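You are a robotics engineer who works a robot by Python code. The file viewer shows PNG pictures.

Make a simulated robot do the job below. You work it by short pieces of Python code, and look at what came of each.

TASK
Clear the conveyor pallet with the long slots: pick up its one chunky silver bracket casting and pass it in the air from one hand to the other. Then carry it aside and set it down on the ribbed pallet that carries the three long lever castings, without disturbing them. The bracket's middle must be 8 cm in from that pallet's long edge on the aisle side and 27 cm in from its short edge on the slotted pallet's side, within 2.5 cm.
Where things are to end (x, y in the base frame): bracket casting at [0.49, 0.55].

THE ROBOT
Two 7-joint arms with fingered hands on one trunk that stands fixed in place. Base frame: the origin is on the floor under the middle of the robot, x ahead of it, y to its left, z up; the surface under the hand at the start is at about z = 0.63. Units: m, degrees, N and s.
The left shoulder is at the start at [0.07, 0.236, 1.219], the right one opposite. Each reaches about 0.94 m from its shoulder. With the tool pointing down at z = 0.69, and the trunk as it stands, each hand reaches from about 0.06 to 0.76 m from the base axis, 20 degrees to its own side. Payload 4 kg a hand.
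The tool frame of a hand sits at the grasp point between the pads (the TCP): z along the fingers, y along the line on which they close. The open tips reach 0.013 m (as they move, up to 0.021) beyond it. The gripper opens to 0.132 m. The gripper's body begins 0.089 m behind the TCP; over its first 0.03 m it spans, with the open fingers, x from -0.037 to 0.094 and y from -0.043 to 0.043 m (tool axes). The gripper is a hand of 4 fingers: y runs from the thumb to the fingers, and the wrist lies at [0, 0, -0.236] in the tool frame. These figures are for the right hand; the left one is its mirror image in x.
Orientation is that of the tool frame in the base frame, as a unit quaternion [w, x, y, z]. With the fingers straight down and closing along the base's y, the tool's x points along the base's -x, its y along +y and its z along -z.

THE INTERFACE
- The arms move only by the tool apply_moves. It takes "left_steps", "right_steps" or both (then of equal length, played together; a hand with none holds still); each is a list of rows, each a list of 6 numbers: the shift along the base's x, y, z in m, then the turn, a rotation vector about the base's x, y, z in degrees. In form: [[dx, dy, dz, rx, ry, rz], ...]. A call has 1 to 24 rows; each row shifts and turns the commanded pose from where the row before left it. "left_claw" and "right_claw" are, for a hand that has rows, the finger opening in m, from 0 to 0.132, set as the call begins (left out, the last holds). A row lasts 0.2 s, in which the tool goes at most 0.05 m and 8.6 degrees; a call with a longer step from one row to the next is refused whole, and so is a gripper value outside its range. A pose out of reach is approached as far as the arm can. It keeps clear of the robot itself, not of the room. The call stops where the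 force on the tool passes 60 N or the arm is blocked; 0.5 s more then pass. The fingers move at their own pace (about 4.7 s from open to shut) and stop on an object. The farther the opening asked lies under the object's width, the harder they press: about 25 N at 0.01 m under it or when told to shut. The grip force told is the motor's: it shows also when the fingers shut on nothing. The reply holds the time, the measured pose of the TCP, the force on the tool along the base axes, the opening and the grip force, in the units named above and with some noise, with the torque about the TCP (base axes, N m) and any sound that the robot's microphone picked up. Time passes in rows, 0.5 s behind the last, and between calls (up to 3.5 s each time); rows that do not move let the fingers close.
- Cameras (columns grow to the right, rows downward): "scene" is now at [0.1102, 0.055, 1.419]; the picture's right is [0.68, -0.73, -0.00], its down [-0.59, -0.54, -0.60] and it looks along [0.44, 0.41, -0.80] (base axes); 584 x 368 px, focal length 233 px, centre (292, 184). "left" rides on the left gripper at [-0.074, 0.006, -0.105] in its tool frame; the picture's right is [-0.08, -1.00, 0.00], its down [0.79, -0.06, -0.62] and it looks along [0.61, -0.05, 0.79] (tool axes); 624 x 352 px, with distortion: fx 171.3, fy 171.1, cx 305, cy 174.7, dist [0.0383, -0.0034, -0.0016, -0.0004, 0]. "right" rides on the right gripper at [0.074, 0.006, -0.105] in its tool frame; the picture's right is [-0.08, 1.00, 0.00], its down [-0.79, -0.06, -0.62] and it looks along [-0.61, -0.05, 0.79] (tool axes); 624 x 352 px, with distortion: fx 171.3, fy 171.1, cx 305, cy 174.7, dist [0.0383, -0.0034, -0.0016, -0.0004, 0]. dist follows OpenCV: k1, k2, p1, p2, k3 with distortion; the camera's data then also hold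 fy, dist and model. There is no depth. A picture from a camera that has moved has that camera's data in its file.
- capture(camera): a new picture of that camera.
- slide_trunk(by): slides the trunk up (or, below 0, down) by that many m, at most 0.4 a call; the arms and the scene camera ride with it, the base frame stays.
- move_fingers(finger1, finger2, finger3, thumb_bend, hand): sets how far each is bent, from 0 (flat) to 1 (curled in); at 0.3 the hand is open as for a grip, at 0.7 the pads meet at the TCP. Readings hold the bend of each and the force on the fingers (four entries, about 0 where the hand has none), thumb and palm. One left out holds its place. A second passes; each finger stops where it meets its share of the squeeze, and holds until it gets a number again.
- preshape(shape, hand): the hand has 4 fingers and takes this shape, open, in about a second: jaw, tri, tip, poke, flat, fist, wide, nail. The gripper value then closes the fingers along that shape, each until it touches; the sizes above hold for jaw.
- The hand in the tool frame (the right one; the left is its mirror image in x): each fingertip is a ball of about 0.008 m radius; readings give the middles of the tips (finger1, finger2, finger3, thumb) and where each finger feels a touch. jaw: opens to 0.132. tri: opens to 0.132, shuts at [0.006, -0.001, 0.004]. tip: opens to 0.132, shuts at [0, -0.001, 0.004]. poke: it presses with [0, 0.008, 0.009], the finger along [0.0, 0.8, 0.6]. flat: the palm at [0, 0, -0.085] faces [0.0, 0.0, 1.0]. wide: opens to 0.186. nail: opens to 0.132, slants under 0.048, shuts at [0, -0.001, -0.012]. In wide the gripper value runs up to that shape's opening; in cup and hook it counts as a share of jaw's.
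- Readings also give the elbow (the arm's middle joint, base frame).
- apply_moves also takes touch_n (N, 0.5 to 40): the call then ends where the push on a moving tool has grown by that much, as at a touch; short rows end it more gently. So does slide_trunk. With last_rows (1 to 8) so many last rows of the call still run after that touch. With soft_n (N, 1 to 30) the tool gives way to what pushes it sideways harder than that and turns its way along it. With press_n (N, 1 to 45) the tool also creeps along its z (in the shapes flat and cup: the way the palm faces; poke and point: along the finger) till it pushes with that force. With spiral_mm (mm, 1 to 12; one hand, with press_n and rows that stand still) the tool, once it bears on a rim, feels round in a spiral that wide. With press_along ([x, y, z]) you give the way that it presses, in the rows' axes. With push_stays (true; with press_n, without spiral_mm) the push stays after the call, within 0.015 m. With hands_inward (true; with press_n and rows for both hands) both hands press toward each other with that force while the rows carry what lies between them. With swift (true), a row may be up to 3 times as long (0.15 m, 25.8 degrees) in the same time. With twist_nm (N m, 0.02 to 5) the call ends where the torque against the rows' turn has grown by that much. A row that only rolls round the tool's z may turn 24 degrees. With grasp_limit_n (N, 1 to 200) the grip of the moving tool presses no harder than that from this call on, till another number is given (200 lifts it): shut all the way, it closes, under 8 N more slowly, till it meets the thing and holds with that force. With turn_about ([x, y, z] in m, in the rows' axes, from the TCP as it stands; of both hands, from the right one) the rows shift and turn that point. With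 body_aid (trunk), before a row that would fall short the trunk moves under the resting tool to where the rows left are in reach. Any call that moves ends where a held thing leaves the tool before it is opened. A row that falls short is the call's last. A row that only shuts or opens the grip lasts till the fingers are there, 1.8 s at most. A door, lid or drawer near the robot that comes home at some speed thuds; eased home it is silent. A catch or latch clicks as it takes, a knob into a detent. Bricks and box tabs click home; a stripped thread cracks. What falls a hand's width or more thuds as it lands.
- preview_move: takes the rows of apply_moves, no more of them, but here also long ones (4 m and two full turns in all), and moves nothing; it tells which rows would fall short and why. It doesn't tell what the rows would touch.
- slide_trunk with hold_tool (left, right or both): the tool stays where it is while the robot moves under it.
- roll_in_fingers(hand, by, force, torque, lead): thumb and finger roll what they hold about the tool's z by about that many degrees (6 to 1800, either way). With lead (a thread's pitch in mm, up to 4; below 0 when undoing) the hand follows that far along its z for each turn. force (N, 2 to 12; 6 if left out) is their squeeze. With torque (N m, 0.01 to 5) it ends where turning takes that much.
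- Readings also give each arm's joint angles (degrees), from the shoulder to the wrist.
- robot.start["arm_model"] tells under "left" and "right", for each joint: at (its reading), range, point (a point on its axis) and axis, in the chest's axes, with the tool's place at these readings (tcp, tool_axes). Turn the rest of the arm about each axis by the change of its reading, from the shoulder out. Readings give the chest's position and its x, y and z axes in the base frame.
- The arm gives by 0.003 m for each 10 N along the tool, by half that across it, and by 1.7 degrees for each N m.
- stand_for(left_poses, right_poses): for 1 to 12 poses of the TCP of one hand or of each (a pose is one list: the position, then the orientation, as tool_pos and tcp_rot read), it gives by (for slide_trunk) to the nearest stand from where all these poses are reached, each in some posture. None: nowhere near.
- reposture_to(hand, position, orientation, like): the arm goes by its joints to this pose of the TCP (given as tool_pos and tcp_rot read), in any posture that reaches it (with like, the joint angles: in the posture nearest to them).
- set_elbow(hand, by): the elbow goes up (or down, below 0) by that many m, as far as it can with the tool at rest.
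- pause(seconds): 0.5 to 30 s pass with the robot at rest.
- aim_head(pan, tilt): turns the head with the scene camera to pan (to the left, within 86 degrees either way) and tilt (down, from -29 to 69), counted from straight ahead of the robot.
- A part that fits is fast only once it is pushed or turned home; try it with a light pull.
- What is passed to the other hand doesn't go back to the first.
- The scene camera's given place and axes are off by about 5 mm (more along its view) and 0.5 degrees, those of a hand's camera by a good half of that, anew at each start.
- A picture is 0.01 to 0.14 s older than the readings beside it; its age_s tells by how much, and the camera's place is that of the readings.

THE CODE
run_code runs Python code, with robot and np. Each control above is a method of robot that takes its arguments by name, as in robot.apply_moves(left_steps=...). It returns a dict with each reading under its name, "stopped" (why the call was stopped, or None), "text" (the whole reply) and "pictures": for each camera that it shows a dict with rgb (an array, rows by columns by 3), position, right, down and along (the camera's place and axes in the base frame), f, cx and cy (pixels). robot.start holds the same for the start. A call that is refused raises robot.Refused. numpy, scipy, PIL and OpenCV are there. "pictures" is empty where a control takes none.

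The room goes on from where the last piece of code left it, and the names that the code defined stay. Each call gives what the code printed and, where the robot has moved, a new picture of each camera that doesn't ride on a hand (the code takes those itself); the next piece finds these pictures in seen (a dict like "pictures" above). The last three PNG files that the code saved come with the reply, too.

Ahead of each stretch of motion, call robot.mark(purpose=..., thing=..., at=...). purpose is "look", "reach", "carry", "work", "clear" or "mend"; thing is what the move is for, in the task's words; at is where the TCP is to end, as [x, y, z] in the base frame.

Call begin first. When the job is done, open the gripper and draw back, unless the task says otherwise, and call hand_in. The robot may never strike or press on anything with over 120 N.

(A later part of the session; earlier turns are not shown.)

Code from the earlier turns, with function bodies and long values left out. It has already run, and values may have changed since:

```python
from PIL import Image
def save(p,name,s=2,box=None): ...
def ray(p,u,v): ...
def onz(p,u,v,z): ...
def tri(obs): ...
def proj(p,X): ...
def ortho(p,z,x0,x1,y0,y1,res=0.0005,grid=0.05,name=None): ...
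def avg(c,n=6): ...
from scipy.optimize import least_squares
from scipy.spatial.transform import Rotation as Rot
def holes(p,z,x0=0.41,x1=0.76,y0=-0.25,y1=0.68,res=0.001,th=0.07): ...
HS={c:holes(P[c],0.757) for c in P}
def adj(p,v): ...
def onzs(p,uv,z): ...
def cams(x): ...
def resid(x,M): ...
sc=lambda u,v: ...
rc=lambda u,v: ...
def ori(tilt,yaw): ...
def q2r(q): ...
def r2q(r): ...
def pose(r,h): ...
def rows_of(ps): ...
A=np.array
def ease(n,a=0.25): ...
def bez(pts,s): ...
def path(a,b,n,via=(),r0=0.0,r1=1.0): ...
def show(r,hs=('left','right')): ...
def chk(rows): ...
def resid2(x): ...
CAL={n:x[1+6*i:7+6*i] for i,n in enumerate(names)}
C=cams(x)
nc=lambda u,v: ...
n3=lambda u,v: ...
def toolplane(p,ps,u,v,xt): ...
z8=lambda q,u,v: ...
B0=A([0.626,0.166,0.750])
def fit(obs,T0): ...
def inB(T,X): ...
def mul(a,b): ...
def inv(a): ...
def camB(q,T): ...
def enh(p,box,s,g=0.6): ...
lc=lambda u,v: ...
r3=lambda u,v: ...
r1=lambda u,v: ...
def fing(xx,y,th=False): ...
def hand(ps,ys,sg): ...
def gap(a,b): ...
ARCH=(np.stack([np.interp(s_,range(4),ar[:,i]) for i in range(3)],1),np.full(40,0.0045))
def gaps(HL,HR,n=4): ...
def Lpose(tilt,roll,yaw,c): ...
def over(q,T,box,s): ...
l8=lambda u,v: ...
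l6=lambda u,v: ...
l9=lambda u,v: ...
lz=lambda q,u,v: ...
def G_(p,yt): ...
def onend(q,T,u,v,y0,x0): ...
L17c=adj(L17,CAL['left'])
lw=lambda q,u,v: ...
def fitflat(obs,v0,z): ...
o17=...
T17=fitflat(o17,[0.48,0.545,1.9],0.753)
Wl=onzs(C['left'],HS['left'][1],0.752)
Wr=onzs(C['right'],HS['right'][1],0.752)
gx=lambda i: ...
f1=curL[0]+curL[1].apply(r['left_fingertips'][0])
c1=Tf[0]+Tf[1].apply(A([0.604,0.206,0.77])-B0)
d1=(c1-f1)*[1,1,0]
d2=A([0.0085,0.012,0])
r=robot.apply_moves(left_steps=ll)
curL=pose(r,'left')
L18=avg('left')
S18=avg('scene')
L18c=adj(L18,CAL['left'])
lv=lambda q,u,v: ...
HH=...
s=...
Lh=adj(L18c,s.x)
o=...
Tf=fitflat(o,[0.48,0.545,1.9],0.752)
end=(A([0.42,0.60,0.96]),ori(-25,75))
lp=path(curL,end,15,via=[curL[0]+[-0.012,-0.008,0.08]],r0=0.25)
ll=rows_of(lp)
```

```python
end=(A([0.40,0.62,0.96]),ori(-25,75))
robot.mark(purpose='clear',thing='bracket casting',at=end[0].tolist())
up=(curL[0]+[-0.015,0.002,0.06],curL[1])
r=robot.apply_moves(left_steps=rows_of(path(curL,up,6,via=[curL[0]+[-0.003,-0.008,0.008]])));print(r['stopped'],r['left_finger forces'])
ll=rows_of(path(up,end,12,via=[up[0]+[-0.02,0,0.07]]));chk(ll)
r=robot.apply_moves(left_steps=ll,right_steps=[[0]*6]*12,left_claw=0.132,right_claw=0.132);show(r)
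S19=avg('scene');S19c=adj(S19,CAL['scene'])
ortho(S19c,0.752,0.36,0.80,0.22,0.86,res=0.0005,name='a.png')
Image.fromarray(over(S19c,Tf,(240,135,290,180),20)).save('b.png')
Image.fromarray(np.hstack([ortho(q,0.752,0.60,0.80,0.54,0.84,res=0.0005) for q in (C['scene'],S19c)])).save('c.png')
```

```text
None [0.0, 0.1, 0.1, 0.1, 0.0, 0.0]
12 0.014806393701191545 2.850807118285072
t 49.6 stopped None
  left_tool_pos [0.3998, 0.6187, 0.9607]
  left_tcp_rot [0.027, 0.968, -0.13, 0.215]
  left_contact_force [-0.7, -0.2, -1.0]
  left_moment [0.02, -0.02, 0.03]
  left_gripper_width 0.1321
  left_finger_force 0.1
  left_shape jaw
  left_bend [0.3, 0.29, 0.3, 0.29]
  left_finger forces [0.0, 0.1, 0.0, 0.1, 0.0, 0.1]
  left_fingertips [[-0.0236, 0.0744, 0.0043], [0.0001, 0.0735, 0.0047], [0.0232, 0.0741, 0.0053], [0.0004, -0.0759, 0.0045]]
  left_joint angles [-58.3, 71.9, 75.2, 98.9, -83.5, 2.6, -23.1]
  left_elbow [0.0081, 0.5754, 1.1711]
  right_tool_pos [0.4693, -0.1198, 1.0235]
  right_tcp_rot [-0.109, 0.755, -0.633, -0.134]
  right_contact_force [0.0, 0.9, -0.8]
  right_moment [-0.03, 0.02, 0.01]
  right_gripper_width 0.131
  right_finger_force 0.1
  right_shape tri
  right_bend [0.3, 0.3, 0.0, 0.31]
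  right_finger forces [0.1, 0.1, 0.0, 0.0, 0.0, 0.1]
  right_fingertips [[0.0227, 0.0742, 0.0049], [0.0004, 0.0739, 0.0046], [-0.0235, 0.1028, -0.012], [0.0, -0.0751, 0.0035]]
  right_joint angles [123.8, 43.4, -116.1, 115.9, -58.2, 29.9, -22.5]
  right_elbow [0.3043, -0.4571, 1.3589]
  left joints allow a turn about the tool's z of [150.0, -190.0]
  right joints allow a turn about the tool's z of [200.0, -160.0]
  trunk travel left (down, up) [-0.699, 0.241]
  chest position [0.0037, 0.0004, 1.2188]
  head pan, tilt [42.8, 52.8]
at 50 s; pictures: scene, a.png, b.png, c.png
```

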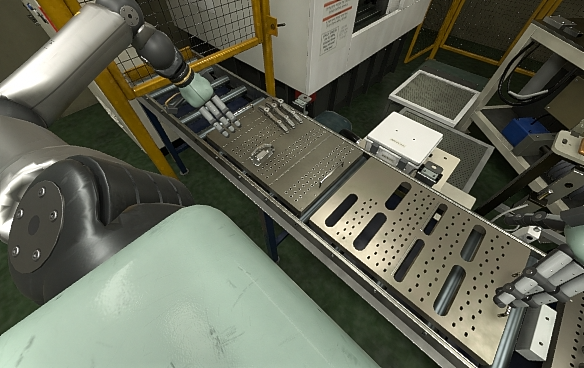

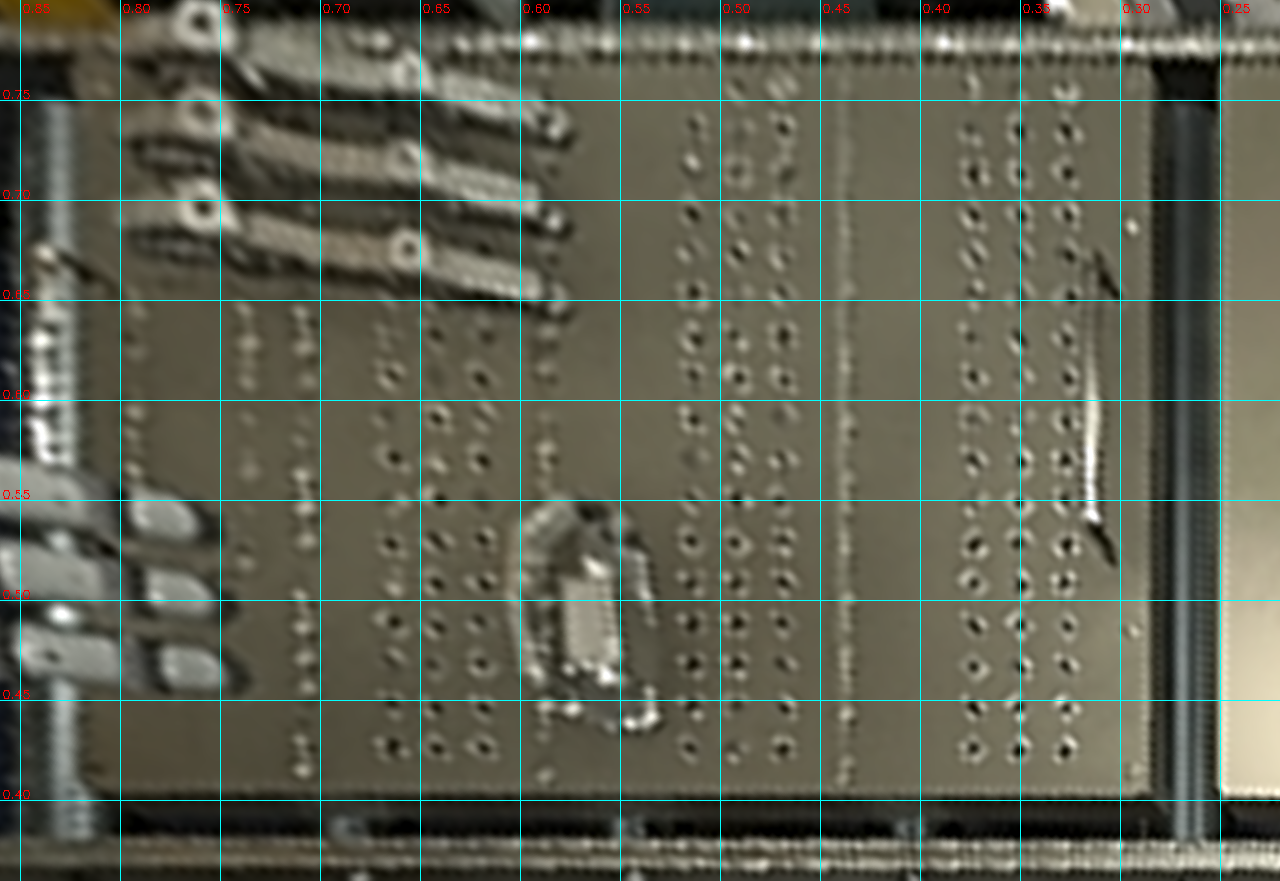

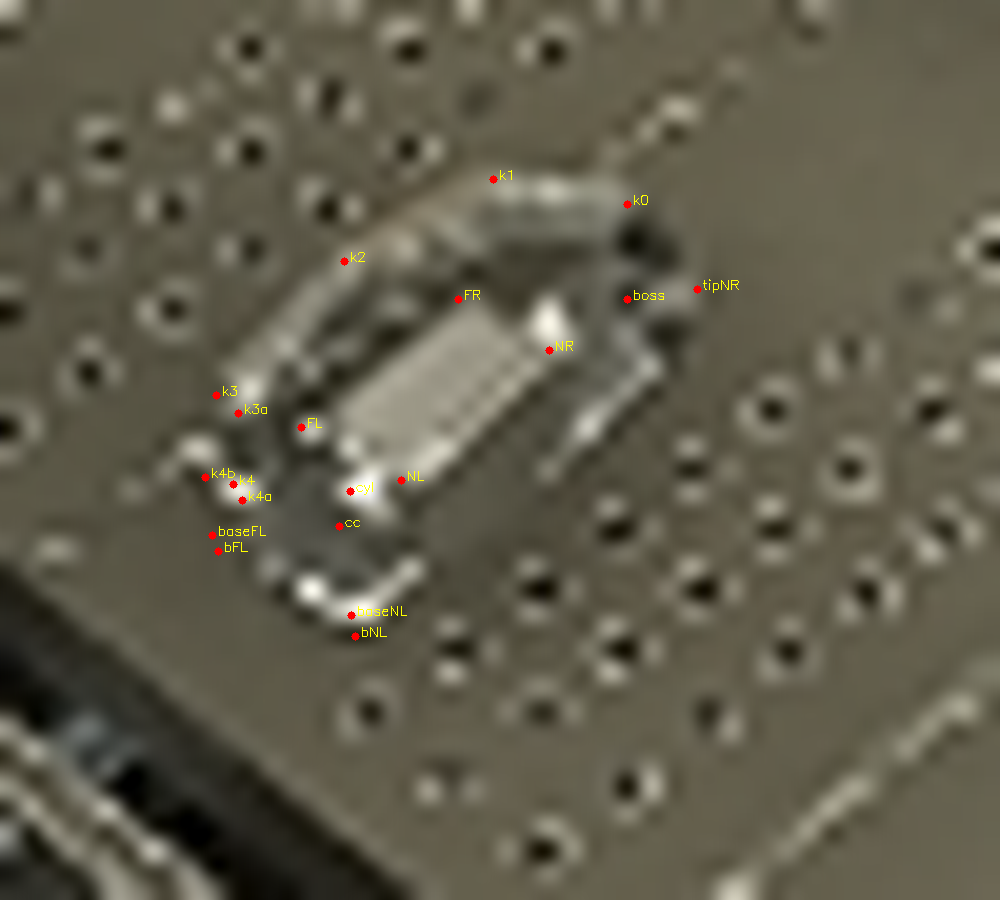

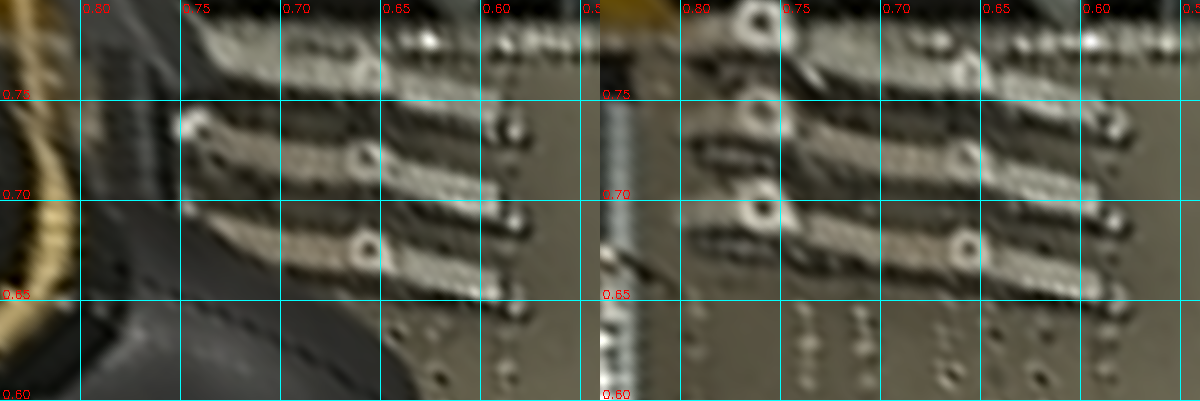

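Request:
hand_in()

```text
Handed in.
```

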